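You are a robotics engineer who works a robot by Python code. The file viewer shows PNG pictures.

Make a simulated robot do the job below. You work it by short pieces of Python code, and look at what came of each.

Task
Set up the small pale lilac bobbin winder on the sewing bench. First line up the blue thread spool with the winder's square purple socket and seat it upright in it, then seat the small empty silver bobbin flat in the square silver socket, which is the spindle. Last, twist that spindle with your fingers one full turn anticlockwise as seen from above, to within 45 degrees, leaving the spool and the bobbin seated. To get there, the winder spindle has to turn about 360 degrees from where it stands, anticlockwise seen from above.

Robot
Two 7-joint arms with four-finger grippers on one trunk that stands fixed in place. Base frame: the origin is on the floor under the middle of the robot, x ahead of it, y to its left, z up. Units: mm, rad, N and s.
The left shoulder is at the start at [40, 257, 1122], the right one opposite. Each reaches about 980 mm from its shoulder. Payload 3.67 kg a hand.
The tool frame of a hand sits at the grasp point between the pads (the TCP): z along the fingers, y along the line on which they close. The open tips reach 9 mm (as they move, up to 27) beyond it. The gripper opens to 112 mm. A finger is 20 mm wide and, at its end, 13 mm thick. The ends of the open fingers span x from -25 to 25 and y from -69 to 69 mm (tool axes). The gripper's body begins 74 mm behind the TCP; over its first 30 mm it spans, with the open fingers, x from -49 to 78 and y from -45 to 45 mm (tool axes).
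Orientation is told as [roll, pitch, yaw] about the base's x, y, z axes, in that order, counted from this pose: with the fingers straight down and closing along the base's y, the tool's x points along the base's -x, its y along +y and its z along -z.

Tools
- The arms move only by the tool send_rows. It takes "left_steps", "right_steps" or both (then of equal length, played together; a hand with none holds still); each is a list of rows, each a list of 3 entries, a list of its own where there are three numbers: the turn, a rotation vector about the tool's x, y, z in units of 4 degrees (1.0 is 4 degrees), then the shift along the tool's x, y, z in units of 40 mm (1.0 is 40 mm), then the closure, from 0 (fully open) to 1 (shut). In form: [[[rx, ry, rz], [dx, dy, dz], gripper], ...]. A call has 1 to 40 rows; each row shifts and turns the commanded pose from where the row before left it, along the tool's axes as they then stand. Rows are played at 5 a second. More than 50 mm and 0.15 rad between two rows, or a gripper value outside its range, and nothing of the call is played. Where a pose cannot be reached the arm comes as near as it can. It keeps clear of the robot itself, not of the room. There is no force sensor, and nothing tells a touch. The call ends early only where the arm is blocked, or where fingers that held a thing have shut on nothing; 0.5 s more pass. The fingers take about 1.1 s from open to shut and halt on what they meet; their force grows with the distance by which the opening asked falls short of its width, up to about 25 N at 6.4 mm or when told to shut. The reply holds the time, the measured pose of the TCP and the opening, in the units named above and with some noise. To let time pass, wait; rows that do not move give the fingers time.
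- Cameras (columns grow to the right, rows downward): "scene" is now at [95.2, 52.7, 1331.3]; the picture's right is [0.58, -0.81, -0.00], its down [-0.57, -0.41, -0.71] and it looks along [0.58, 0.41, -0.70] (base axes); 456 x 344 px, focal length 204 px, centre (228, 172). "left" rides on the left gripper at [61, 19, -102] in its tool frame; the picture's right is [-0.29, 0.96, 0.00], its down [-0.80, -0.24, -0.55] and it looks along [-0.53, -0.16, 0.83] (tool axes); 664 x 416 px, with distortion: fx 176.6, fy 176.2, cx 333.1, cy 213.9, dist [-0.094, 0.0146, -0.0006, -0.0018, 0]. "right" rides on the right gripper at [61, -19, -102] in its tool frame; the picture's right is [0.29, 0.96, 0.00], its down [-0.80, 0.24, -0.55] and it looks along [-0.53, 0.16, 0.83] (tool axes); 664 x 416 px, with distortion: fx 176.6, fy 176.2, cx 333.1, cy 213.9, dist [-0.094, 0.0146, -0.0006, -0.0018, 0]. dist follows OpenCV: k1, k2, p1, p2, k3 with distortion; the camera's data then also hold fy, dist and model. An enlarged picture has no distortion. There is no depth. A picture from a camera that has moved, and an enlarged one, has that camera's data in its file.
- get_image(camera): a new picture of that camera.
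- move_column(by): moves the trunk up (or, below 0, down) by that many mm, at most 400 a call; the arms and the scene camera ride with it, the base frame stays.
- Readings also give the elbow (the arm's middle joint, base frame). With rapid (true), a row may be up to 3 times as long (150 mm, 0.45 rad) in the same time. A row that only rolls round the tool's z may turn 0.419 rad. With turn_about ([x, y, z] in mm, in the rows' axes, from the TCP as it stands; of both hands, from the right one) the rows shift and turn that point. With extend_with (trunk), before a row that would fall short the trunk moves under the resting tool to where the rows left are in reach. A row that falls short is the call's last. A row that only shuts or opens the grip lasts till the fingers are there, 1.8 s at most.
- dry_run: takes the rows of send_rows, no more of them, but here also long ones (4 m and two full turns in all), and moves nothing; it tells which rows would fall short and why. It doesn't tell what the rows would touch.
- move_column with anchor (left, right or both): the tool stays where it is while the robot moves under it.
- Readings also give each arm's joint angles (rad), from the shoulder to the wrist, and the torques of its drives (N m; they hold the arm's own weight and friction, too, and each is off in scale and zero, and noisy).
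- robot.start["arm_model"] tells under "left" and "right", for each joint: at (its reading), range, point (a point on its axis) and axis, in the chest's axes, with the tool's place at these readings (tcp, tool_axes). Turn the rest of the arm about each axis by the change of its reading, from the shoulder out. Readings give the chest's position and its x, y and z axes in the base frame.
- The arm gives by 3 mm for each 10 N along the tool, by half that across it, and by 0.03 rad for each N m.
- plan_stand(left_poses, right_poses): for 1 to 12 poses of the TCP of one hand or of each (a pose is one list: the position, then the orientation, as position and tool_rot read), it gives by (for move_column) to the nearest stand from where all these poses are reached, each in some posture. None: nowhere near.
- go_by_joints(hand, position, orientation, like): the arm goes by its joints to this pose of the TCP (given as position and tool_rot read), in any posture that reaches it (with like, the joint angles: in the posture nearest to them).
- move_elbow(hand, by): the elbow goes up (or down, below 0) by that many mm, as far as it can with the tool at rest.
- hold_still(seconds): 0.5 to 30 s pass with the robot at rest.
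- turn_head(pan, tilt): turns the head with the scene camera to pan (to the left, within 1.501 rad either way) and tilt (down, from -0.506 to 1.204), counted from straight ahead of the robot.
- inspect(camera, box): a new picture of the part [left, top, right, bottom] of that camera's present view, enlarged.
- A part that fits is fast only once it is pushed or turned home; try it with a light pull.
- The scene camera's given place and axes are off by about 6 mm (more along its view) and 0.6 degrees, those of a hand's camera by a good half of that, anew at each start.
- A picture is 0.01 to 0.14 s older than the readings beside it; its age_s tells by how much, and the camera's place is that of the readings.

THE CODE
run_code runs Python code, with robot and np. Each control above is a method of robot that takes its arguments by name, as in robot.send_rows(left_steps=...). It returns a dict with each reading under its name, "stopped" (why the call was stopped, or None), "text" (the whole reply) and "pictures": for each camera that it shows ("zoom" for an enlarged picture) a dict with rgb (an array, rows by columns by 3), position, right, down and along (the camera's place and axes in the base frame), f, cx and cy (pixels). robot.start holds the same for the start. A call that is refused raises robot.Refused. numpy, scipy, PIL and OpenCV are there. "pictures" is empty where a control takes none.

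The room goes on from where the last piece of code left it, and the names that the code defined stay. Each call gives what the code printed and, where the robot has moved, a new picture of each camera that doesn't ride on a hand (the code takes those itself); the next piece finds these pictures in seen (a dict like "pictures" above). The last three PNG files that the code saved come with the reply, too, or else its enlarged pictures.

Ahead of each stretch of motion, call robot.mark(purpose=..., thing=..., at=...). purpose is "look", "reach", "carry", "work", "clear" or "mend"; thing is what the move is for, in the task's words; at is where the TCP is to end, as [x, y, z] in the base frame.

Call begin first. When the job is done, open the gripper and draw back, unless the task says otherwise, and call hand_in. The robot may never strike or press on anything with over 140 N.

Request:
begin()

```text
The code runs in /workdir/runs/start0.
time_s: 0.0
left_position: [419.2, 569.3, 1152.5]
left_tool_rot: [-0.001, 0.002, -0.001]
left_finger_gap: 112.2
left_joint angles: [0.264, 1.819, 0.161, 1.682, 1.876, -1.955, 0.159]
left_joint torques: [11.87, 16.69, 11.23, -3.45, 0.43, -0.18, -0.19]
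left_elbow: [46.7, 595.9, 1217.4]
right_position: [508.0, 15.7, 1062.0]
right_tool_rot: [-0.002, 0.003, 0.002]
right_finger_gap: 112.1
right_joint angles: [1.604, 0.332, -1.218, 1.644, -1.513, 1.929, -1.813]
right_joint torques: [24.98, 3.78, 10.32, -0.65, -0.04, 0.07, 0.41]
right_elbow: [380.2, -344.4, 1143.9]
trunk travel left (down, up): [-242.0, 272.0]
chest position: [4.7, 3.3, 1120.0]
chest axes: [[1.0, 0.0, -0.004], [0.0, 1.0, -0.0022], [0.004, 0.0022, 1.0]]
head pan, tilt: [0.62, 0.777]
at 0 s; pictures: scene
```

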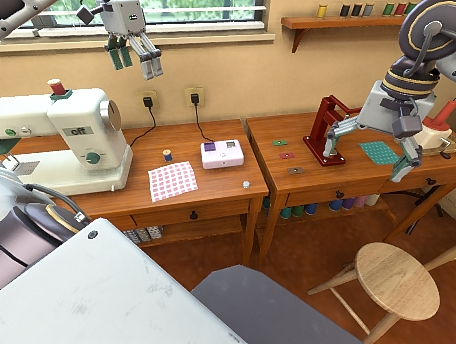

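```python
from PIL import Image
import json
s=robot.start
print(s.keys())
print(s['arm_model'])
p=s['pictures']['scene']
print({k:v for k,v in p.items() if k!='rgb'})
r=robot.inspect(camera='scene',box=[140,120,270,210])
print(r['text'])
z1=r['pictures']['zoom']
print({k:v for k,v in z1.items() if k!='rgb'}, z1['rgb'].shape)
Image.fromarray(z1['rgb']).save('z1.png')
for c in ['left','right']:
    r=robot.get_image(camera=c)
    print(r['text'])
    q=r['pictures'][c]
    print({k:v for k,v in q.items() if k!='rgb'})
    Image.fromarray(q['rgb']).save(c+'.png')
    globals()[c+'0']=q
```

```text
dict_keys(['stopped', 'text', 'time_s', 'left_position', 'left_tool_rot', 'left_finger_gap', 'left_joint angles', 'left_joint torques', 'left_elbow', 'right_position', 'right_tool_rot', 'right_finger_gap', 'right_joint angles', 'right_joint torques', 'right_elbow', 'trunk travel left (down, up)', 'chest position', 'chest axes', 'head pan, tilt', 'pictures', 'arm_model'])
{'left': {'at': [0.26285, 1.81881, 0.16005, 1.6832, 1.87693, -1.95407, 0.15848], 'range': [[-1.15192, 2.96706], [-0.40143, 2.56563], [-2.56563, 2.56563], [0.03491, 2.51327], [-2.86234, 2.86234], [-2.00713, 2.00713], [-3.00197, 3.00197]], 'point': [[35.6, 178.6, 1.5], [35.6, 254.1, 1.6], [28.7, 356.2, 26.8], [42.3, 593.3, 98.8], [160.2, 605.3, 156.6], [408.3, 565.0, 259.8], [408.7, 565.2, 204.8]], 'axis': [[0.0, -1.0, -0.0022], [0.9646, -0.0006, 0.2637], [0.0647, -0.9689, -0.239], [0.4061, 0.2443, -0.8806], [-0.9131, 0.1485, -0.3798], [-0.1585, -0.9873, -0.0049], [-0.007, -0.0038, 1.0]], 'slides': [False, False, False, False, False, False, False], 'tcp': [409.9, 565.8, 38.3], 'tool_axes': [[-1.0, 0.0007, -0.007], [0.0007, 1.0, 0.0039], [0.007, 0.0038, -1.0]]}, 'right': {'at': [1.60413, 0.33161, -1.21911, 1.64323,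 -1.5125, 1.92824, -1.81392], 'range': [[-1.15192, 2.96706], [-0.40143, 2.56563], [-2.56563, 2.56563], [0.03491, 2.51327], [-2.86234, 2.86234], [-2.00713, 2.00713], [-3.00197, 3.00197]], 'point': [[35.6, -183.5, 0.7], [35.6, -259.0, 0.5], [135.2, -293.3, 4.1], [377.1, -344.8, 24.2], [436.8, -237.1, 71.5], [497.5, 9.6, 167.7], [497.9, 9.8, 112.7]], 'axis': [[0.0, -1.0, -0.0022], [0.0373, 0.0022, -0.9993], [0.9449, -0.3256, 0.0346], [-0.1471, -0.3278, 0.9332], [0.2233, 0.9081, 0.3542], [-0.9705, 0.2409, -0.0059], [0.0068, 0.0031, -1.0]], 'slides': [False, False, False, False, False, False, False], 'tcp': [499.0, 10.3, -53.8], 'tool_axes': [[-1.0, 0.0002, -0.0068], [0.0002, 1.0, 0.0031], [0.0068, 0.0031, -1.0]]}}
{'position': array([  95.2,   52.7, 1331.3]), 'right': array([ 5.803e-01, -8.144e-01, -5.000e-04]), 'down': array([-0.5736, -0.4083, -0.7101]), 'along': array([ 0.5781,  0.4124, -0.7041]), 'f': 203.6, 'cx': 228.0, 'cy': 172.0, 'age_s': 0.038}
3.51 times; it has an f, cx and cy of its own
{'position': array([  95.2,   52.7, 1331.3]), 'right': array([ 5.803e-01, -8.144e-01, -5.000e-04]), 'down': array([-0.5736, -0.4083, -0.7101]), 'along': array([ 0.5781,  0.4124, -0.7041]), 'f': 714.3, 'cx': 308.7, 'cy': 196.6, 'age_s': 0.038} (344, 456, 3)
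taken
{'position': array([ 358.7,  590.9, 1256.4]), 'right': array([ 0.2894,  0.9572, -0.002 ]), 'down': array([ 0.7978, -0.24  ,  0.5531]), 'along': array([ 0.5289, -0.1616, -0.8331]), 'f': 176.6, 'cx': 333.1, 'cy': 213.9, 'fy': 176.2, 'dist': array([-0.094 ,  0.0146, -0.0006, -0.0018,  0.    ]), 'model': 'radial', 'age_s': 0.032}
taken
{'position': array([ 446.6,   -4.1, 1164. ]), 'right': array([-0.2882,  0.9576, -0.0021]), 'down': array([0.7976, 0.2413, 0.5529]), 'along': array([ 0.5301,  0.1576, -0.8332]), 'f': 176.6, 'cx': 333.1, 'cy': 213.9, 'fy': 176.2, 'dist': array([-0.094 ,  0.0146, -0.0006, -0.0018,  0.    ]), 'model': 'radial', 'age_s': 0.042}
at 0 s; pictures: z1.png, left.png, right.png
```

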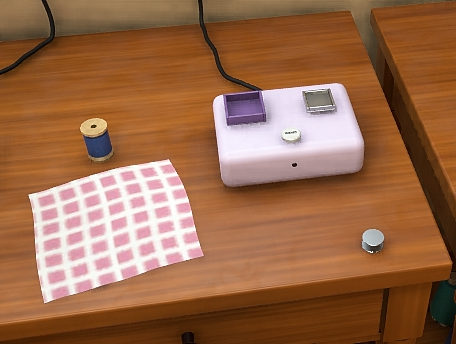

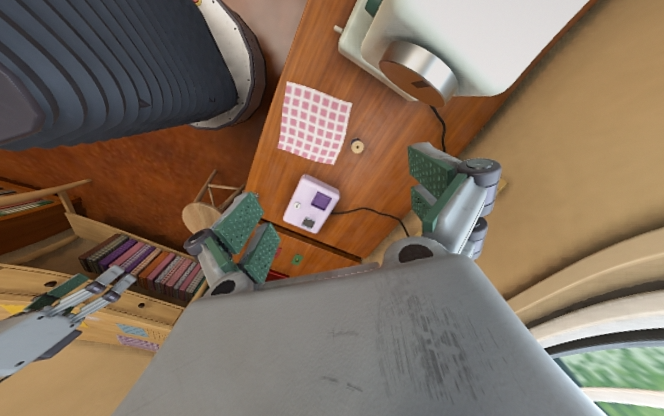

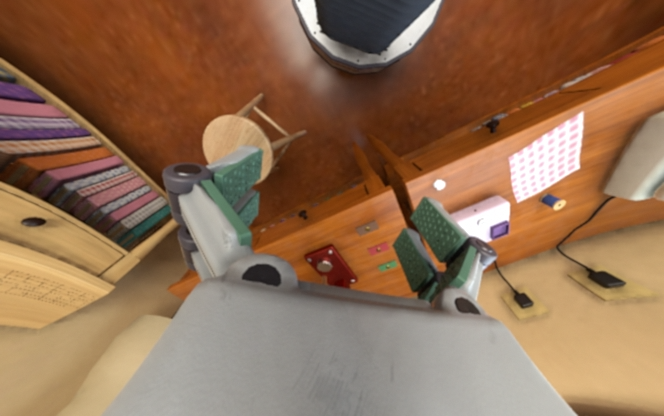

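```python
def zoom(cam,box,name=None,scale=2):
    r=robot.inspect(camera=cam,box=box)
    z=r['pictures']['zoom']
    if name:
        im=Image.fromarray(z['rgb']); im=im.resize((im.width*scale,im.height*scale),Image.BICUBIC); im.save(name+'.png')
    print(name,r['text'],z['rgb'].shape,{k:v for k,v in z.items() if k!='rgb'})
    return z
zw=zoom('scene',[195,130,251,172],'zw')
zs=zoom('scene',[148,141,188,171],'zs')
zb=zoom('scene',[226,169,266,199],'zb')
```

```text
zw 8.14 times; it has an f, cx and cy of its own (344, 456, 3) {'position': array([  95.2,   52.7, 1331.3]), 'right': array([ 5.803e-01, -8.144e-01, -5.000e-04]), 'down': array([-0.5736, -0.4083, -0.7101]), 'along': array([ 0.5781,  0.4124, -0.7041]), 'f': 1658.2, 'cx': 268.7, 'cy': 343.0, 'age_s': 0.038}
zs 11.40 times; it has an f, cx and cy of its own (344, 456, 3) {'position': array([  95.2,   52.7, 1331.3]), 'right': array([ 5.803e-01, -8.144e-01, -5.000e-04]), 'down': array([-0.5736, -0.4083, -0.7101]), 'along': array([ 0.5781,  0.4124, -0.7041]), 'f': 2321.5, 'cx': 912.0, 'cy': 354.4, 'age_s': 0.038}
zb 11.40 times; it has an f, cx and cy of its own (344, 456, 3) {'position': array([  95.2,   52.7, 1331.3]), 'right': array([ 5.803e-01, -8.144e-01, -5.000e-04]), 'down': array([-0.5736, -0.4083, -0.7101]), 'along': array([ 0.5781,  0.4124, -0.7041]), 'f': 2321.5, 'cx': 22.8, 'cy': 35.2, 'age_s': 0.038}
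at 0 s; pictures: zw.png, zs.png, zb.png
```

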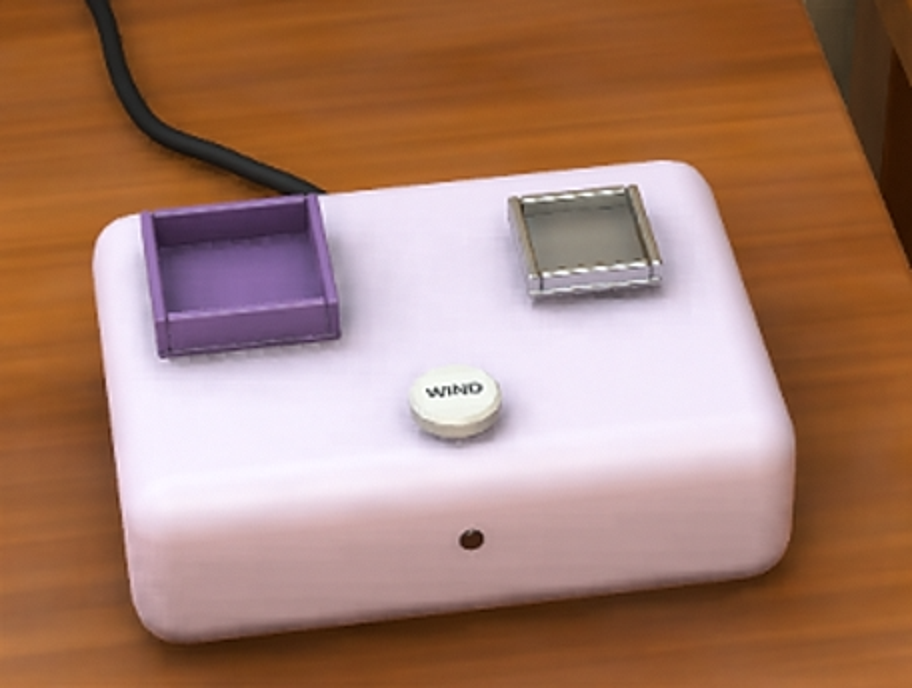

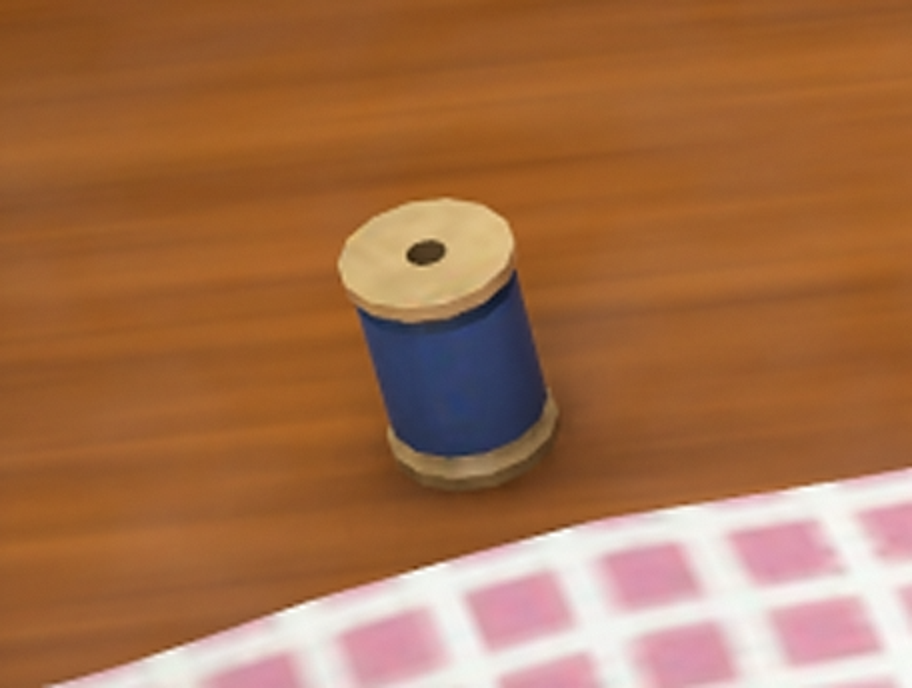

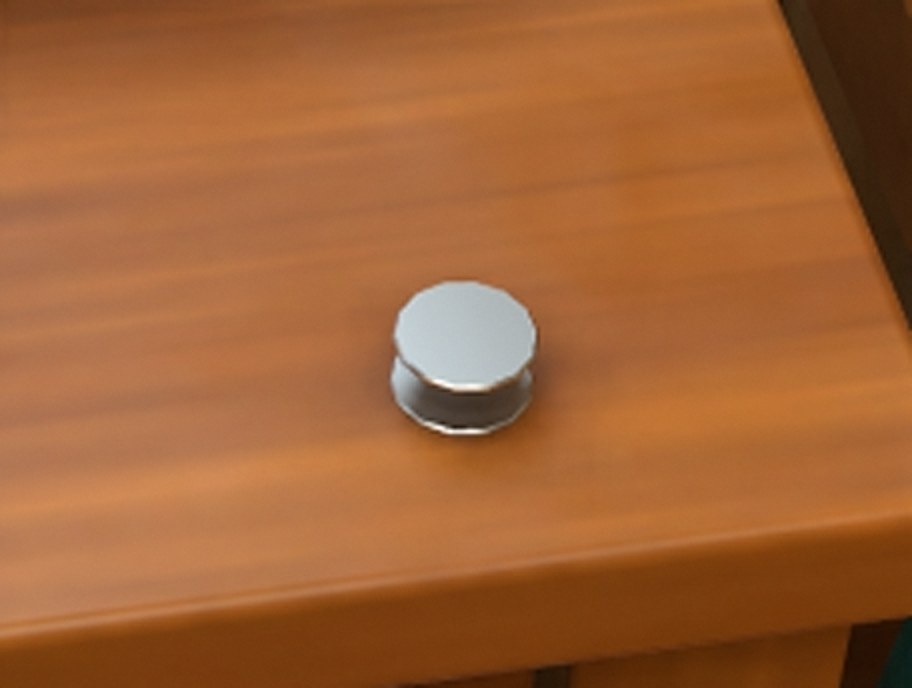

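```python
zl=zoom('left',[275,130,385,240],'zl')
zr=zoom('right',[425,165,575,250],'zr')
zl2=zoom('left',[285,180,345,235],'zl2')
```

```text
zl 3.67 times; it has an f, cx and cy of its own (415, 664, 3) {'position': array([ 358.7,  590.9, 1256.4]), 'right': array([ 0.2894,  0.9572, -0.002 ]), 'down': array([ 0.7978, -0.24  ,  0.5531]), 'along': array([ 0.5289, -0.1616, -0.8331]), 'f': 647.5, 'cx': 343.2, 'cy': 317.8, 'age_s': 0.032}
zr 3.46 times; it has an f, cx and cy of its own (415, 664, 3) {'position': array([ 446.6,   -4.1, 1164. ]), 'right': array([-0.2882,  0.9576, -0.0021]), 'down': array([0.7976, 0.2413, 0.5529]), 'along': array([ 0.5301,  0.1576, -0.8332]), 'f': 610.6, 'cx': -327.5, 'cy': 232.4, 'age_s': 0.042}
zl2 7.45 times; it has an f, cx and cy of its own (415, 664, 3) {'position': array([ 358.7,  590.9, 1256.4]), 'right': array([ 0.2894,  0.9572, -0.002 ]), 'down': array([ 0.7978, -0.24  ,  0.5531]), 'along': array([ 0.5289, -0.1616, -0.8331]), 'f': 1316.3, 'cx': 468.1, 'cy': 255.8, 'age_s': 0.032}
at 0 s; pictures: zl.png, zr.png, zl2.png
```

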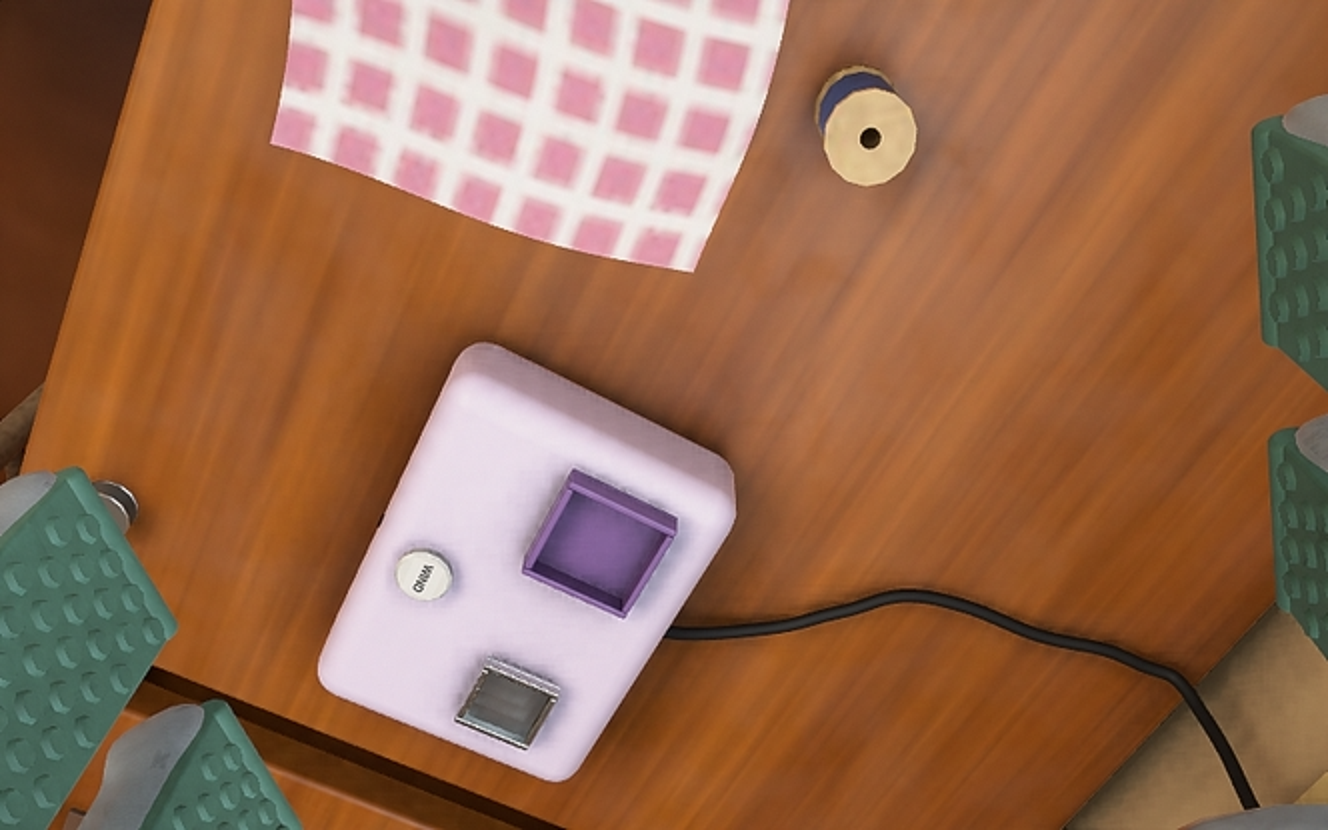

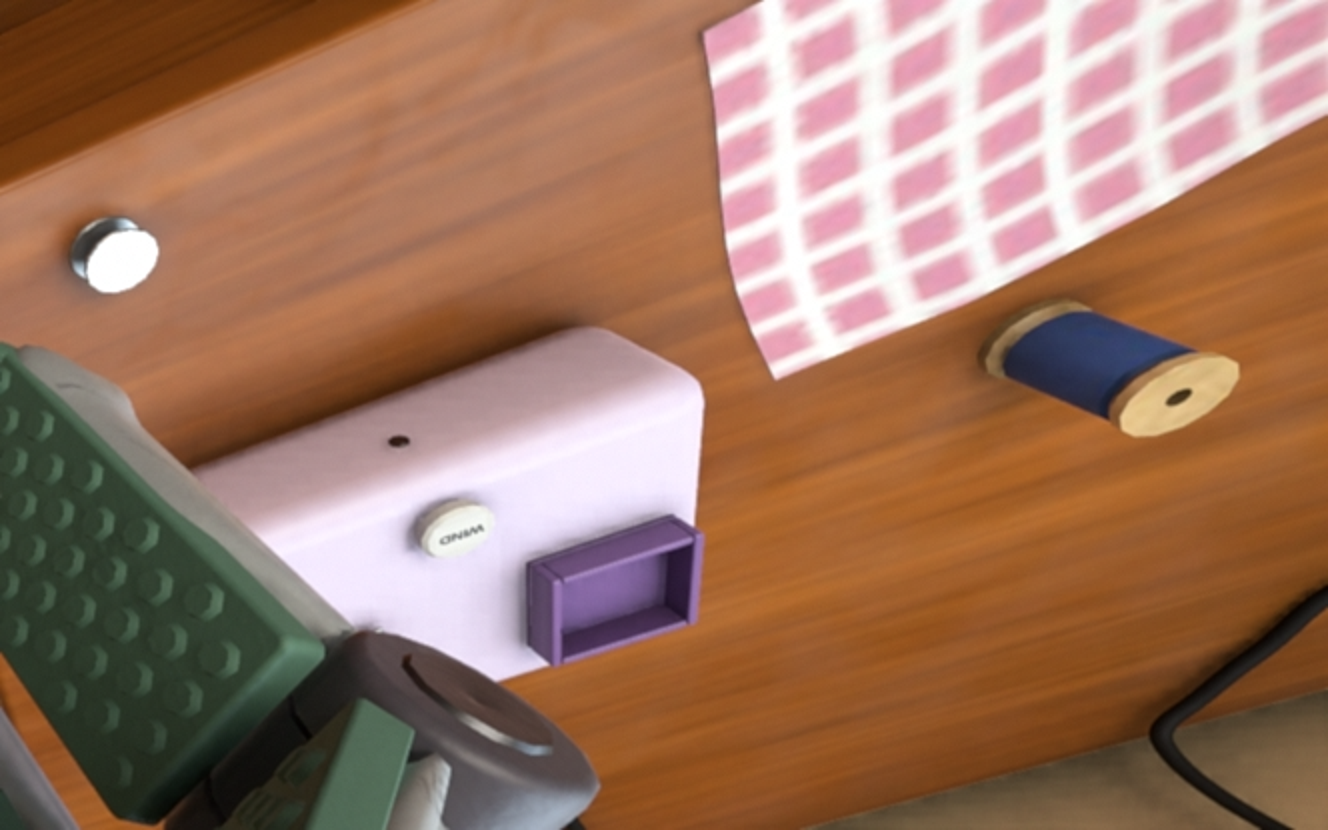

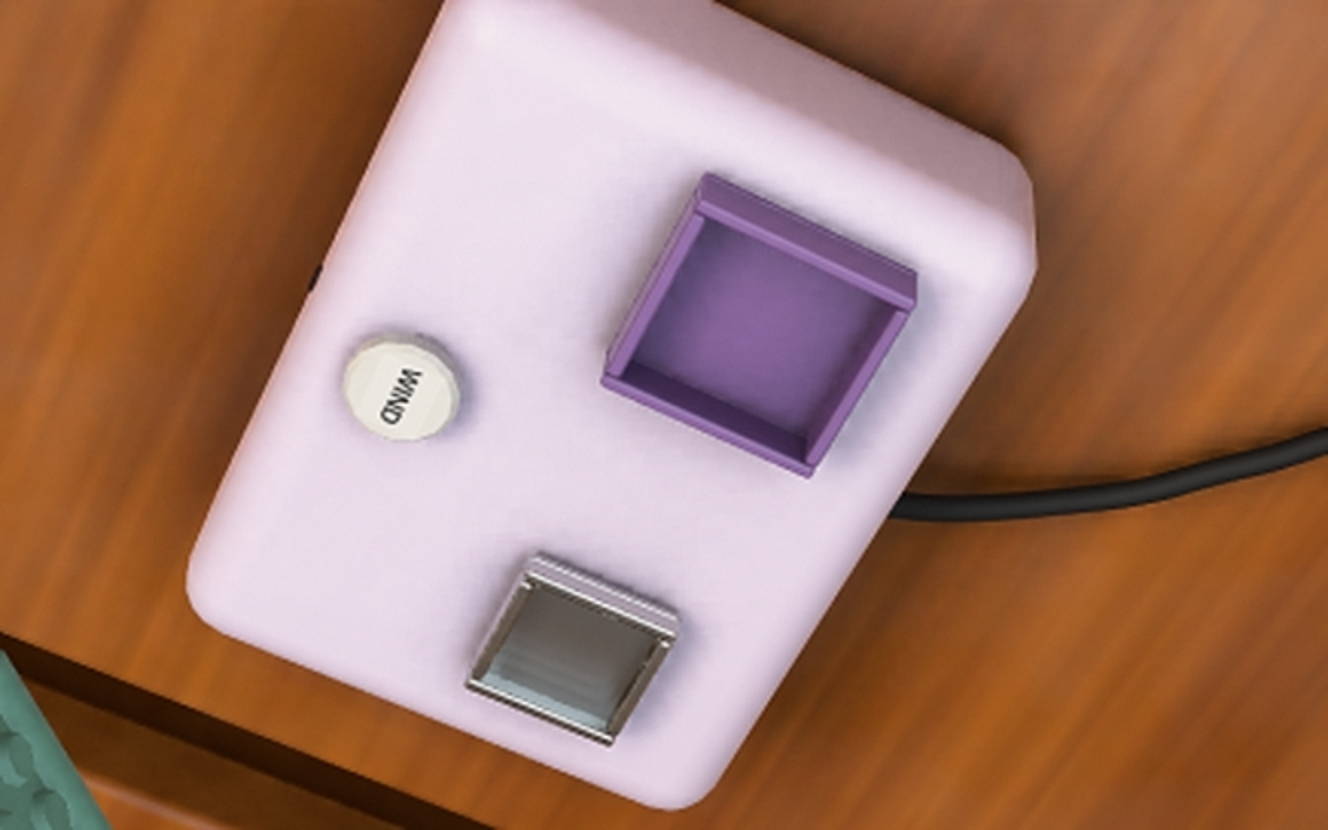

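```python
import cv2
from scipy.spatial.transform import Rotation as Rot
np.set_printoptions(precision=2,suppress=True,linewidth=150)
def ray(p,u,v,s=2):
    u=u/s; v=v/s
    if 'dist' in p:
        K=np.array([[p['f'],0,p['cx']],[0,p['fy'],p['cy']],[0,0,1]])
        x,y=cv2.undistortPoints(np.array([[[u,v]]],float),K,p['dist'])[0,0]
    else:
        x=(u-p['cx'])/p['f']; y=(v-p['cy'])/p['f']
    d=p['right']*x+p['down']*y+p['along']
    return np.array(p['position'],float),d/np.linalg.norm(d)
def tri(*rs):
    A=np.zeros((3,3));b=np.zeros(3)
    for o,d in rs:
        M=np.eye(3)-np.outer(d,d);A+=M;b+=M@o
    X=np.linalg.solve(A,b)
    return X,np.array([np.linalg.norm(np.cross(X-o,d)) for o,d in rs])
def onz(r,z):
    o,d=r; return o+d*(z-o[2])/d[2]
def proj(p,X,s=2):
    v=np.array(X)-p['position']
    return s*np.array([p['cx']+p['f']*v@p['right']/(v@p['along']),p['cy']+p['f']*v@p['down']/(v@p['along'])])
print('spool top',tri(ray(zs,426,252),ray(zl,870,138),ray(zr,1178,397)))
print('bobbin top',tri(ray(zb,466,334),ray(zr,121,261)))
print('button',tri(ray(zw,455,393),ray(zl2,401,391),ray(zr,459,534)))
print('cloth corner',tri(ray(z1,170,159,1),ray(zl,694,271),ray(zr,777,378)))
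print('led',tri(ray(zw,471,539),ray(zl2,316,277),ray(zr,399,441)))
# purple top outer corners
print('P back-left',tri(ray(zw,141,212),ray(zl2,916,306),ray(zr,697,623)))
print('P back-right',tri(ray(zw,318,195),ray(zl2,811,477),ray(zr,553,666)))
print('P front-right',tri(ray(zw,338,302),ray(zl2,601,383),ray(zr,553,579)))
print('P front-left',tri(ray(zw,155,321),ray(zl2,696,203),ray(zr,704,533)))
print('S back-left',tri(ray(zw,508,197),ray(zl2,678,636)))
print('S back-right',tri(ray(zw,637,185),ray(zl2,611,745)))
print('S front-right',tri(ray(zw,662,263),ray(zl2,466,687)))
print('S front-left',tri(ray(zw,530,277),ray(zl2,526,573)))
```

```text
spool top (array([467.64, 618.16, 820.6 ]), array([2.45, 0.86, 1.98]))
bobbin top (array([530.78, 283.72, 792.33]), array([2.83, 2.83]))
button (array([573.19, 419.9 , 834.04]), array([3.06, 1.29, 3.08]))
cloth corner (array([506.39, 547.1 , 779.32]), array([3.2 , 1.14, 2.47]))
led (array([557.4 , 404.  , 807.88]), array([3.01, 0.92, 2.82]))
P back-left (array([578.5 , 519.06, 841.01]), array([3.03, 0.72, 2.58]))
P back-right (array([609.16, 488.8 , 840.2 ]), array([3.17, 1.09, 2.79]))
P front-right (array([578.33, 458.27, 839.82]), array([2.78, 0.92, 2.34]))
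P front-left (array([547.69, 488.22, 840.83]), array([2.75, 0.57, 2.4 ]))
S back-left (array([640.88, 451.02, 833.68]), array([0.15, 0.15]))
S back-right (array([663.94, 427.97, 833.01]), array([0.55, 0.55]))
S front-right (array([641.46, 405.16, 832.8 ]), array([0.42, 0.42]))
S front-left (array([617.86, 427.73, 833.59]), array([0.06, 0.06]))
at 0 s; pictures: none, as the robot has not moved
```

```python
for nm,p,a,b,z in [('spool',zs,(339,266),(515,240),820.6),('spoolL',zl,(823,138),(917,138),820.6),('bob',zb,(394,334),(538,334),792.3)]:
    print(nm,np.linalg.norm(onz(ray(p,*a),z)-onz(ray(p,*b),z)))
sc=s['pictures']['scene']
print('handwheel',tri(ray(sc,115,115,1),ray(left0,417,80,1)))
print('bench back',onz(ray(sc,240,118,1),779),onz(ray(sc,130,129,1),779),'front',onz(ray(sc,268,193,1),779),onz(ray(sc,100,215,1),779))
zh=zoom('scene',[90,0,190,85],'zh')
zh2=zoom('scene',[315,75,455,190],'zh2')
zh3=zoom('left',[170,120,510,310],'zh3')
```

```text
spool 29.864976618642583
spoolL 30.23648542976662
bob 22.45348892418113
handwheel (array([ 365.45,  694.34, 1001.32]), array([2.7, 2.7]))
bench back [913.74 558.85 779.  ] [513.92 940.78 779.  ] front [544.85 202.09 779.  ] [154.8  594.91 779.  ]
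zh 4.05 times; it has an f, cx and cy of its own (344, 456, 3) {'position': array([  95.2,   52.7, 1331.3]), 'right': array([ 0.58, -0.81, -0.  ]), 'down': array([-0.57, -0.41, -0.71]), 'along': array([ 0.58,  0.41, -0.7 ]), 'f': 824.1, 'cx': 584.1, 'cy': 696.1, 'age_s': 0.038}
zh2 2.99 times; it has an f, cx and cy of its own (344, 456, 3) {'position': array([  95.2,   52.7, 1331.3]), 'right': array([ 0.58, -0.81, -0.  ]), 'down': array([-0.57, -0.41, -0.71]), 'along': array([ 0.58,  0.41, -0.7 ]), 'f': 609.1, 'cx': -226.0, 'cy': 290.2, 'age_s': 0.038}
zh3 1.73 times; it has an f, cx and cy of its own (415, 664, 3) {'position': array([ 358.7,  590.9, 1256.4]), 'right': array([ 0.29,  0.96, -0.  ]), 'down': array([ 0.8 , -0.24,  0.55]), 'along': array([ 0.53, -0.16, -0.83]), 'f': 306.1, 'cx': 313.4, 'cy': 204.5, 'age_s': 0.032}
at 0 s; pictures: zh.png, zh2.png, zh3.png
```

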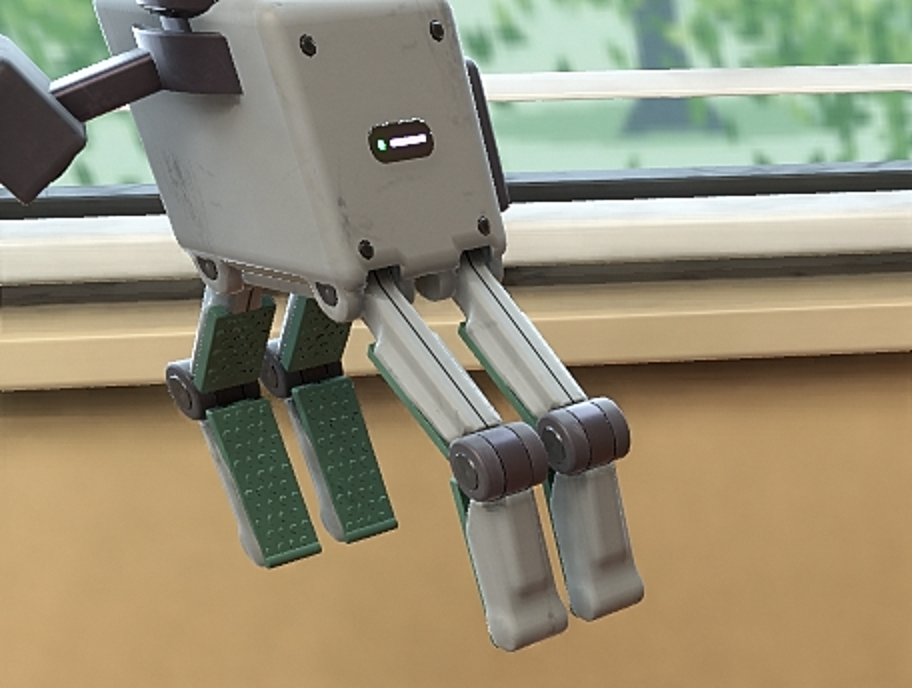

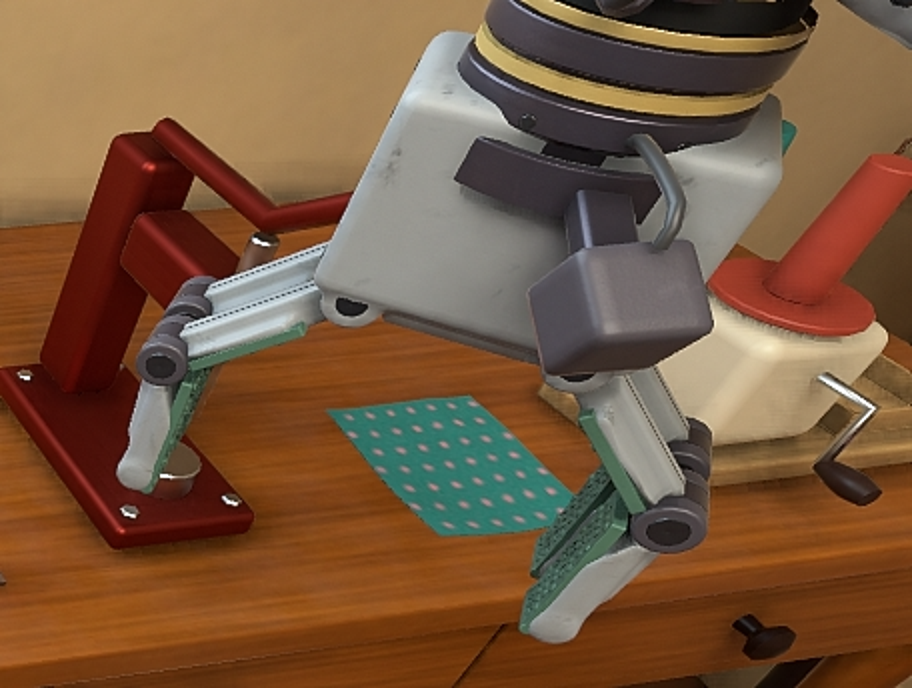

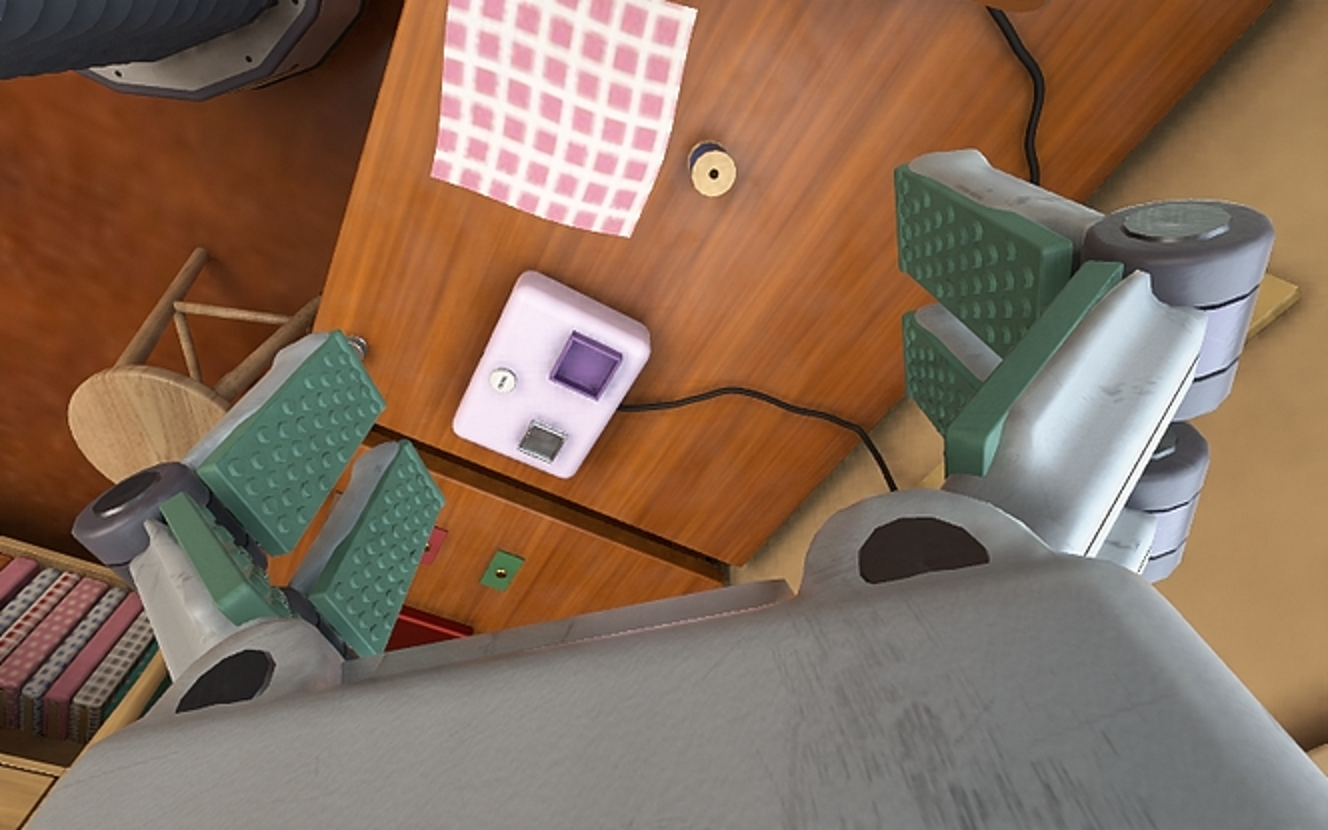

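```python
R0=np.diag([-1.,1,-1])
def Rof(rpy): return Rot.from_euler('xyz',rpy).as_matrix()@R0
def rpyof(R): return Rot.from_matrix(R@R0.T).as_euler('xyz')
cmd={'p':np.array(s['left_position'],float),'R':Rof(s['left_tool_rot']),'g':0.0}
def rows_from(poses,p=None,R=None):
    p=cmd['p'].copy() if p is None else p; R=cmd['R'].copy() if R is None else R
    rows=[]
    for (p2,R2,g) in poses:
        rv=Rot.from_matrix(R.T@R2).as_rotvec()/np.radians(4)
        d=R.T@(np.array(p2)-p)/40
        rows.append([[float(x) for x in rv],[float(x) for x in d],float(g)])
        p=np.array(p2,float);R=R2
    return rows
def ease(t): return t*t*(3-2*t)
def bez(P,t):
    P=[np.array(x,float) for x in P]
    while len(P)>1: P=[a*(1-t)+b*t for a,b in zip(P[:-1],P[1:])]
    return P[0]
def path(ctrl,yaw,g,n,g0=None,start=None,Rend=None):
    st=start or cmd
    P=[st['p']]+list(ctrl)
    ts=np.linspace(0,1,400); pts=np.array([bez(P,t) for t in ts]); L=np.r_[0,np.cumsum(np.linalg.norm(np.diff(pts,axis=0),axis=1))]
    R1=Rof([0,0,yaw]) if Rend is None else Rend
    rv=Rot.from_matrix(st['R'].T@R1).as_rotvec()
    g0=st['g'] if g0 is None else g0
    out=[]
    for i in range(1,n+1):
        e=ease(i/n)
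        t=np.interp(e*L[-1],L,ts) if L[-1]>1e-6 else e
        out.append((bez(P,t),st['R']@Rot.from_rotvec(rv*e).as_matrix(),g0+(g-g0)*e))
    return out
ps=path([[470,600,1000],[468,616,920]],np.radians(45),0.5,12)
r=robot.dry_run(left_steps=rows_from(ps))
print(r)
zm=zoom('scene',[0,70,160,200],'zm')
zm2=zoom('left',[320,0,600,130],'zm2')
```

```text
{'stopped': None, 'text': 'every row is in reach', 'every row is in reach': '', 'pictures': {}}
zm 2.65 times; it has an f, cx and cy of its own (344, 456, 3) {'position': array([  95.2,   52.7, 1331.3]), 'right': array([ 0.58, -0.81, -0.  ]), 'down': array([-0.57, -0.41, -0.71]), 'along': array([ 0.58,  0.41, -0.7 ]), 'f': 538.9, 'cx': 603.3, 'cy': 269.9, 'age_s': 0.038}
zm2 2.00 times; it has an f, cx and cy of its own (415, 664, 3) {'position': array([ 358.7,  590.9, 1256.4]), 'right': array([ 0.29,  0.96, -0.  ]), 'down': array([ 0.8 , -0.24,  0.55]), 'along': array([ 0.53, -0.16, -0.83]), 'f': 353.6, 'cx': 28.4, 'cy': 545.4, 'age_s': 0.032}
at 0 s; pictures: scene, zm.png, zm2.png
```

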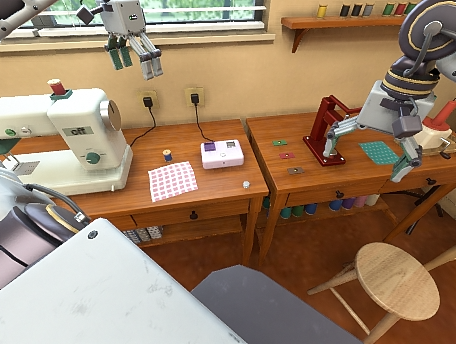

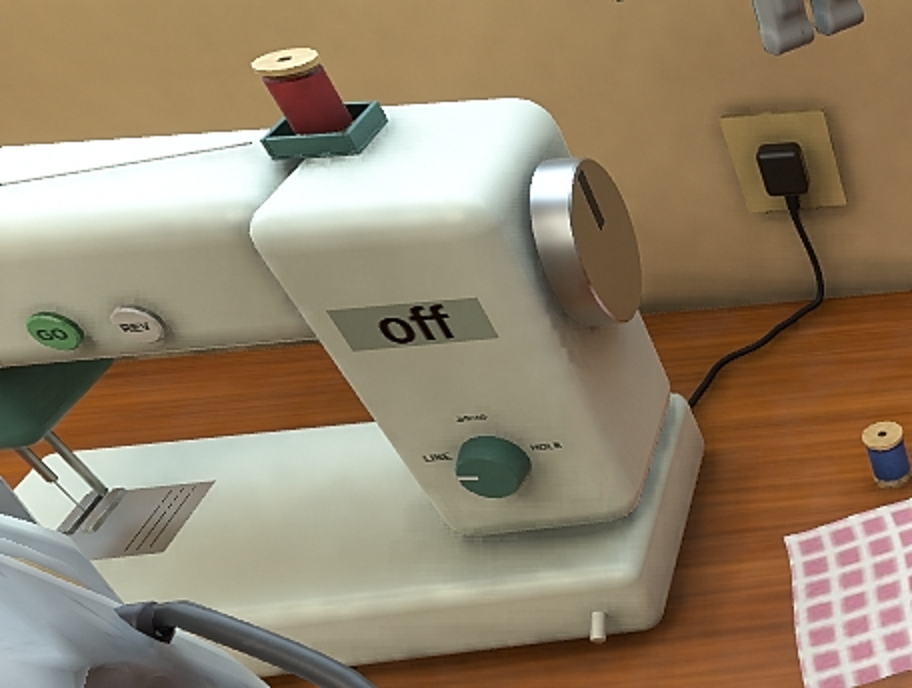

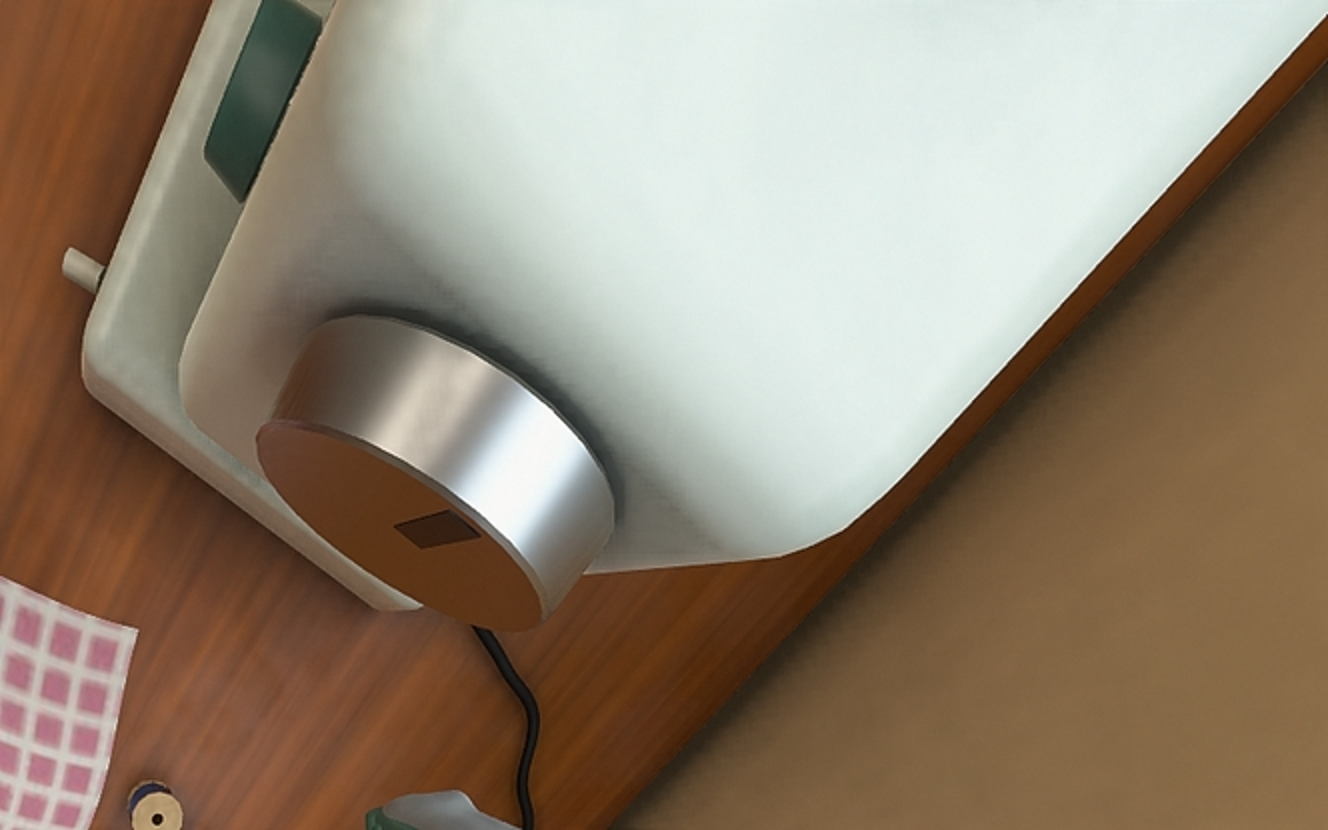

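```python
print('mark',tri(ray(zm,592,200),ray(zm2,437,529)))
print('corner',tri(ray(zm,495,222),ray(zm2,345,170)))
print('back corner',tri(ray(zm,535,103),ray(zm2,850,520)))
print('peg',tri(ray(zm,598,637),ray(zm2,68,262)))
AM=s['arm_model']['left']
def fk(q,chest=None,ax=None):
    chest=np.array(s['chest position']) if chest is None else np.array(chest)
    A=np.array(s['chest axes'] if ax is None else ax).T
    T=np.eye(4); pts=[]
    for i in range(7):
        a=np.array(AM['axis'][i]);a=a/np.linalg.norm(a);c=np.array(AM['point'][i])
        pts.append(T[:3,:3]@c+T[:3,3])
        Ri=Rot.from_rotvec(a*(q[i]-AM['at'][i])).as_matrix()
        Ti=np.eye(4);Ti[:3,:3]=Ri;Ti[:3,3]=c-Ri@c
        T=T@Ti
    tcp=T[:3,:3]@np.array(AM['tcp'])+T[:3,3]
    R=T[:3,:3]@np.array(AM['tool_axes']).T
    return chest+A@tcp,A@R,np.array([chest+A@x for x in pts])
q0=np.array(s['left_joint angles'])
print(fk(q0))
lo,hi=np.array(AM['range']).T
def ik(p,R,q,chest=None):
    q=q.copy()
    for it in range(30):
        p1,R1,_=fk(q,chest)
        e=np.r_[(p-p1)/300,Rot.from_matrix(R@R1.T).as_rotvec()]
        if np.linalg.norm(e)<1e-4:break
        J=np.zeros((6,7))
        for j in range(7):
            d=q.copy();d[j]+=1e-4;p2,R2,_=fk(d,chest)
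            J[:,j]=np.r_[(p2-p1)/300,Rot.from_matrix(R2@R1.T).as_rotvec()]/1e-4
        q=np.clip(q+J.T@np.linalg.solve(J@J.T+1e-4*np.eye(6),e),lo,hi)
    return q
q=q0.copy()
for p_,R_,g_ in path([[480,590,1000],[468,617,900],[468,617,825]],np.radians(45),0.5,12):
    q=ik(p_,R_,q); print(p_,q,fk(q)[2][3])
```

```text
mark (array([ 367.07,  689.2 , 1027.18]), array([0.87, 0.87]))
corner (array([ 304.73,  664.34, 1047.95]), array([1.54, 1.54]))
back corner (array([ 389.98,  762.15, 1058.85]), array([1.25, 1.25]))
peg (array([233.78, 632.95, 797.58]), array([0.61, 0.61]))
(array([ 414.61,  569.69, 1156.39]), array([[-1., -0.,  0.],
       [-0.,  1.,  0.],
       [-0.,  0., -1.]]), array([[  40.31,  181.9 , 1120.96],
       [  40.31,  257.4 , 1120.9 ],
       [  33.47,  359.55, 1145.91],
       [  47.26,  596.79, 1217.42],
       [ 165.24,  609.04, 1275.  ],
       [ 413.55,  569.21, 1377.89],
       [ 413.81,  569.33, 1322.89]]))
[ 421.62  570.14 1146.37] [ 0.22  1.83  0.17  1.67  1.88 -1.93  0.17] [  50.41  596.04 1219.74]
[ 428.03  572.55 1129.33] [ 0.22  1.81  0.15  1.68  1.86 -1.9   0.21] [  52.72  597.8  1213.24]
[ 436.96  576.42 1103.35] [ 0.2   1.78  0.11  1.69  1.83 -1.86  0.27] [  56.04  600.21 1203.26]
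[ 446.74  581.67 1070.39] [ 0.19  1.75  0.08  1.69  1.78 -1.81  0.34] [  59.82  602.89 1190.24]
[ 455.77  588.07 1032.51] [ 0.18  1.71  0.03  1.69  1.73 -1.76  0.42] [  63.56  605.52 1174.07]
[462.79 595.21 991.92] [ 0.2   1.65 -0.04  1.69  1.67 -1.71  0.51] [  66.76  607.81 1153.5 ]
[467.09 602.43 950.97] [ 0.28  1.62 -0.2   1.68  1.63 -1.65  0.59] [  67.63  608.71 1140.54]
[468.81 608.82 912.06] [ 0.25  1.62 -0.26  1.66  1.62 -1.55  0.66] [  68.02  608.78 1138.65]
[468.83 613.53 877.61] [ 0.22  1.61 -0.3   1.65  1.6  -1.49  0.73] [  69.36  608.94 1132.24]
[468.31 616.11 849.99] [ 0.2   1.59 -0.33  1.64  1.58 -1.44  0.79] [  70.9   608.98 1123.77]
[468.03 616.93 831.64] [ 0.18  1.57 -0.34  1.63  1.56 -1.41  0.83] [  72.15  608.84 1116.  ]
[468. 617. 825.] [ 0.18  1.56 -0.35  1.63  1.55 -1.41  0.85] [  72.67  608.74 1112.68]
at 0 s; pictures: none, as the robot has not moved
```

```python
from scipy.optimize import least_squares
def ik_e(p,R,q,ez,chest=None):
    def f(x):
        p1,R1,pts=fk(x,chest)
        return np.r_[(p-p1),300*Rot.from_matrix(R@R1.T).as_rotvec(),0.2*(pts[3][2]-ez)]
    r=least_squares(f,np.clip(q,lo+1e-3,hi-1e-3),bounds=(lo,hi)); return r.x
u=np.array([.7071,-.7071,0]);v=np.array([.7071,.7071,0])
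c0=np.array([303,660,0.])
mach=np.array([c0-a*u+b*v+[0,0,z] for a in np.linspace(0,350,36) for b in np.linspace(0,140,15) for z in np.linspace(780,1065,20)]+[np.array([365,690,1003.])+45*(np.cos(t)*v+np.sin(t)*np.array([0,0,1])) for t in np.linspace(0,6.28,30)]+[c0-100*u+70*v+[0,0,1110]])
def segd(a,b,P):
    t=np.clip((P-a)@(b-a)/((b-a)@(b-a)),0,1); return np.linalg.norm(P-(a+t[:,None]*(b-a)),axis=1).min()
def clear(q,chest=None):
    p,R,pts=fk(q,chest); return segd(pts[4],pts[5],mach),segd(pts[5],p,mach)
for ez in [1120,1200,1250,1280,1310]:
    qq=ik_e(np.array([468,617,825.]),Rof([0,0,np.radians(45)]),q,ez); print(ez,qq,fk(qq)[2][3],clear(qq))
qa=ik_e(np.array([468,617,890.]),Rof([0,0,np.radians(45)]),q,1285)
for t in np.linspace(0,1,6):
    qq=q0+(qa-q0)*t; print(qq,fk(qq)[0],rpyof(fk(qq)[1]),fk(qq)[2][3],clear(qq))
```

```text
1120 [ 2.39  1.57 -2.57  1.63  1.57 -1.39  0.85] [  73.61  608.73 1116.68] (np.float64(34.672700003000955), np.float64(124.56340603583767))
1200 [-0.3   1.85 -0.11  1.63  1.83 -1.16  0.81] [  98.2   596.43 1200.  ] (np.float64(63.04549920695419), np.float64(124.3923373338143))
1250 [-0.38  2.03 -0.19  1.63  2.05 -1.    0.75] [ 125.17  574.7  1250.  ] (np.float64(87.87753046571879), np.float64(124.392804257285))
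1280 [-0.43  2.16 -0.25  1.63  2.22 -0.9   0.67] [ 148.39  553.29 1280.  ] (np.float64(100.5597337187534), np.float64(124.3934279769502))
1310 [-0.51  2.33 -0.33  1.63  2.48 -0.79  0.52] [ 182.01  519.52 1310.  ] (np.float64(111.46659305999741), np.float64(124.39482584920006))
[ 0.26  1.82  0.16  1.68  1.88 -1.96  0.16] [ 414.61  569.69 1156.39] [ 0. -0.  0.] [  47.26  596.79 1217.42] (np.float64(248.81787334987726), np.float64(167.3244184985372))
[ 0.17  1.88  0.08  1.68  1.93 -1.78  0.27] [ 442.49  568.61 1103.95] [-0.02  0.01  0.14] [  54.17  591.54 1233.65] (np.float64(234.53958353633377), np.float64(153.22979643740845))
[ 0.07  1.94 -0.01  1.67  1.98 -1.6   0.38] [ 461.57  572.17 1048.92] [-0.03  0.02  0.29] [  64.17  585.4  1248.95] (np.float64(211.5268881625048), np.float64(151.66089357680704))
[-0.03  2.   -0.09  1.66  2.03 -1.43  0.49] [471.88 581.11 993.48] [-0.03  0.03  0.45] [  77.11  578.39 1262.89] (np.float64(185.5126879937129), np.float64(151.5061444914603))
[-0.13  2.06 -0.18  1.65  2.08 -1.25  0.6 ] [473.8  595.95 939.78] [-0.02  0.02  0.62] [  92.74  570.52 1275.04] (np.float64(157.80328708001642), np.float64(141.85891778899233))
[-0.23  2.12 -0.26  1.65  2.14 -1.08  0.71] [468. 617. 890.] [-0.    0.    0.79] [ 110.81  561.78 1285.  ] (np.float64(129.45050430044984), np.float64(124.4103337817079))
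at 0 s; pictures: none, as the robot has not moved
```

```python
tgt=np.array([468,617,895.])
qa=ik_e(tgt,Rof([0,0,np.radians(45)]),q,1312)
print(qa,fk(qa)[2][3])
robot.mark(purpose='reach',thing='blue thread spool',at=[468,617,826])
r=robot.go_by_joints(hand='left',position=tgt.tolist(),orientation=[0,0,float(np.radians(45))],like=qa.tolist())
print(r['text'])
last=r
cmd['p']=tgt.copy();cmd['R']=Rof([0,0,np.radians(45)])
def snap(name='left',cam='left',scale=2):
    r=robot.get_image(camera=cam);z=r['pictures'][cam]
    im=Image.fromarray(z['rgb']); im.resize((im.width*scale,im.height*scale),Image.BICUBIC).save(name+'.png'); return z
l1=snap()
za=zoom('left',[300,140,380,200],'za')
```

```text
[-0.28  2.23 -0.31  1.65  2.28 -1.01  0.64] [ 126.25  541.38 1312.  ]
time_s: 3.3
left_position: [467.7, 617.8, 895.2]
left_tool_rot: [-0.004, 0.0, 0.785]
left_finger_gap: 112.2
left_joint angles: [-0.23, 2.203, -0.314, 1.665, 2.234, -1.028, 0.661]
left_joint torques: [15.73, 16.62, 8.62, -8.05, 0.45, -0.29, -0.23]
left_elbow: [116.4, 545.1, 1309.4]
right_position: [507.5, 15.6, 1061.7]
right_tool_rot: [-0.002, 0.003, 0.002]
right_finger_gap: 112.1
right_joint angles: [1.604, 0.332, -1.218, 1.644, -1.511, 1.93, -1.812]
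right_joint torques: [24.67, 3.09, 10.64, -0.81, 0.03, -0.05, 0.57]
right_elbow: [380.2, -344.4, 1143.9]
trunk travel left (down, up): [-242.0, 272.0]
chest position: [5.0, 3.2, 1119.7]
chest axes: [[1.0, 0.0, -0.0042], [0.0, 1.0, -0.0021], [0.0042, 0.0021, 1.0]]
head pan, tilt: [0.62, 0.777]
za 6.71 times; it has an f, cx and cy of its own (415, 664, 3) {'position': array([410.7, 587.8, 997.9]), 'right': array([-0.47,  0.88, -0.  ]), 'down': array([0.73, 0.39, 0.55]), 'along': array([ 0.49,  0.26, -0.83]), 'f': 1185.8, 'cx': 283.3, 'cy': 508.8, 'age_s': 0.047}
at 3 s; pictures: scene, left.png, za.png
```

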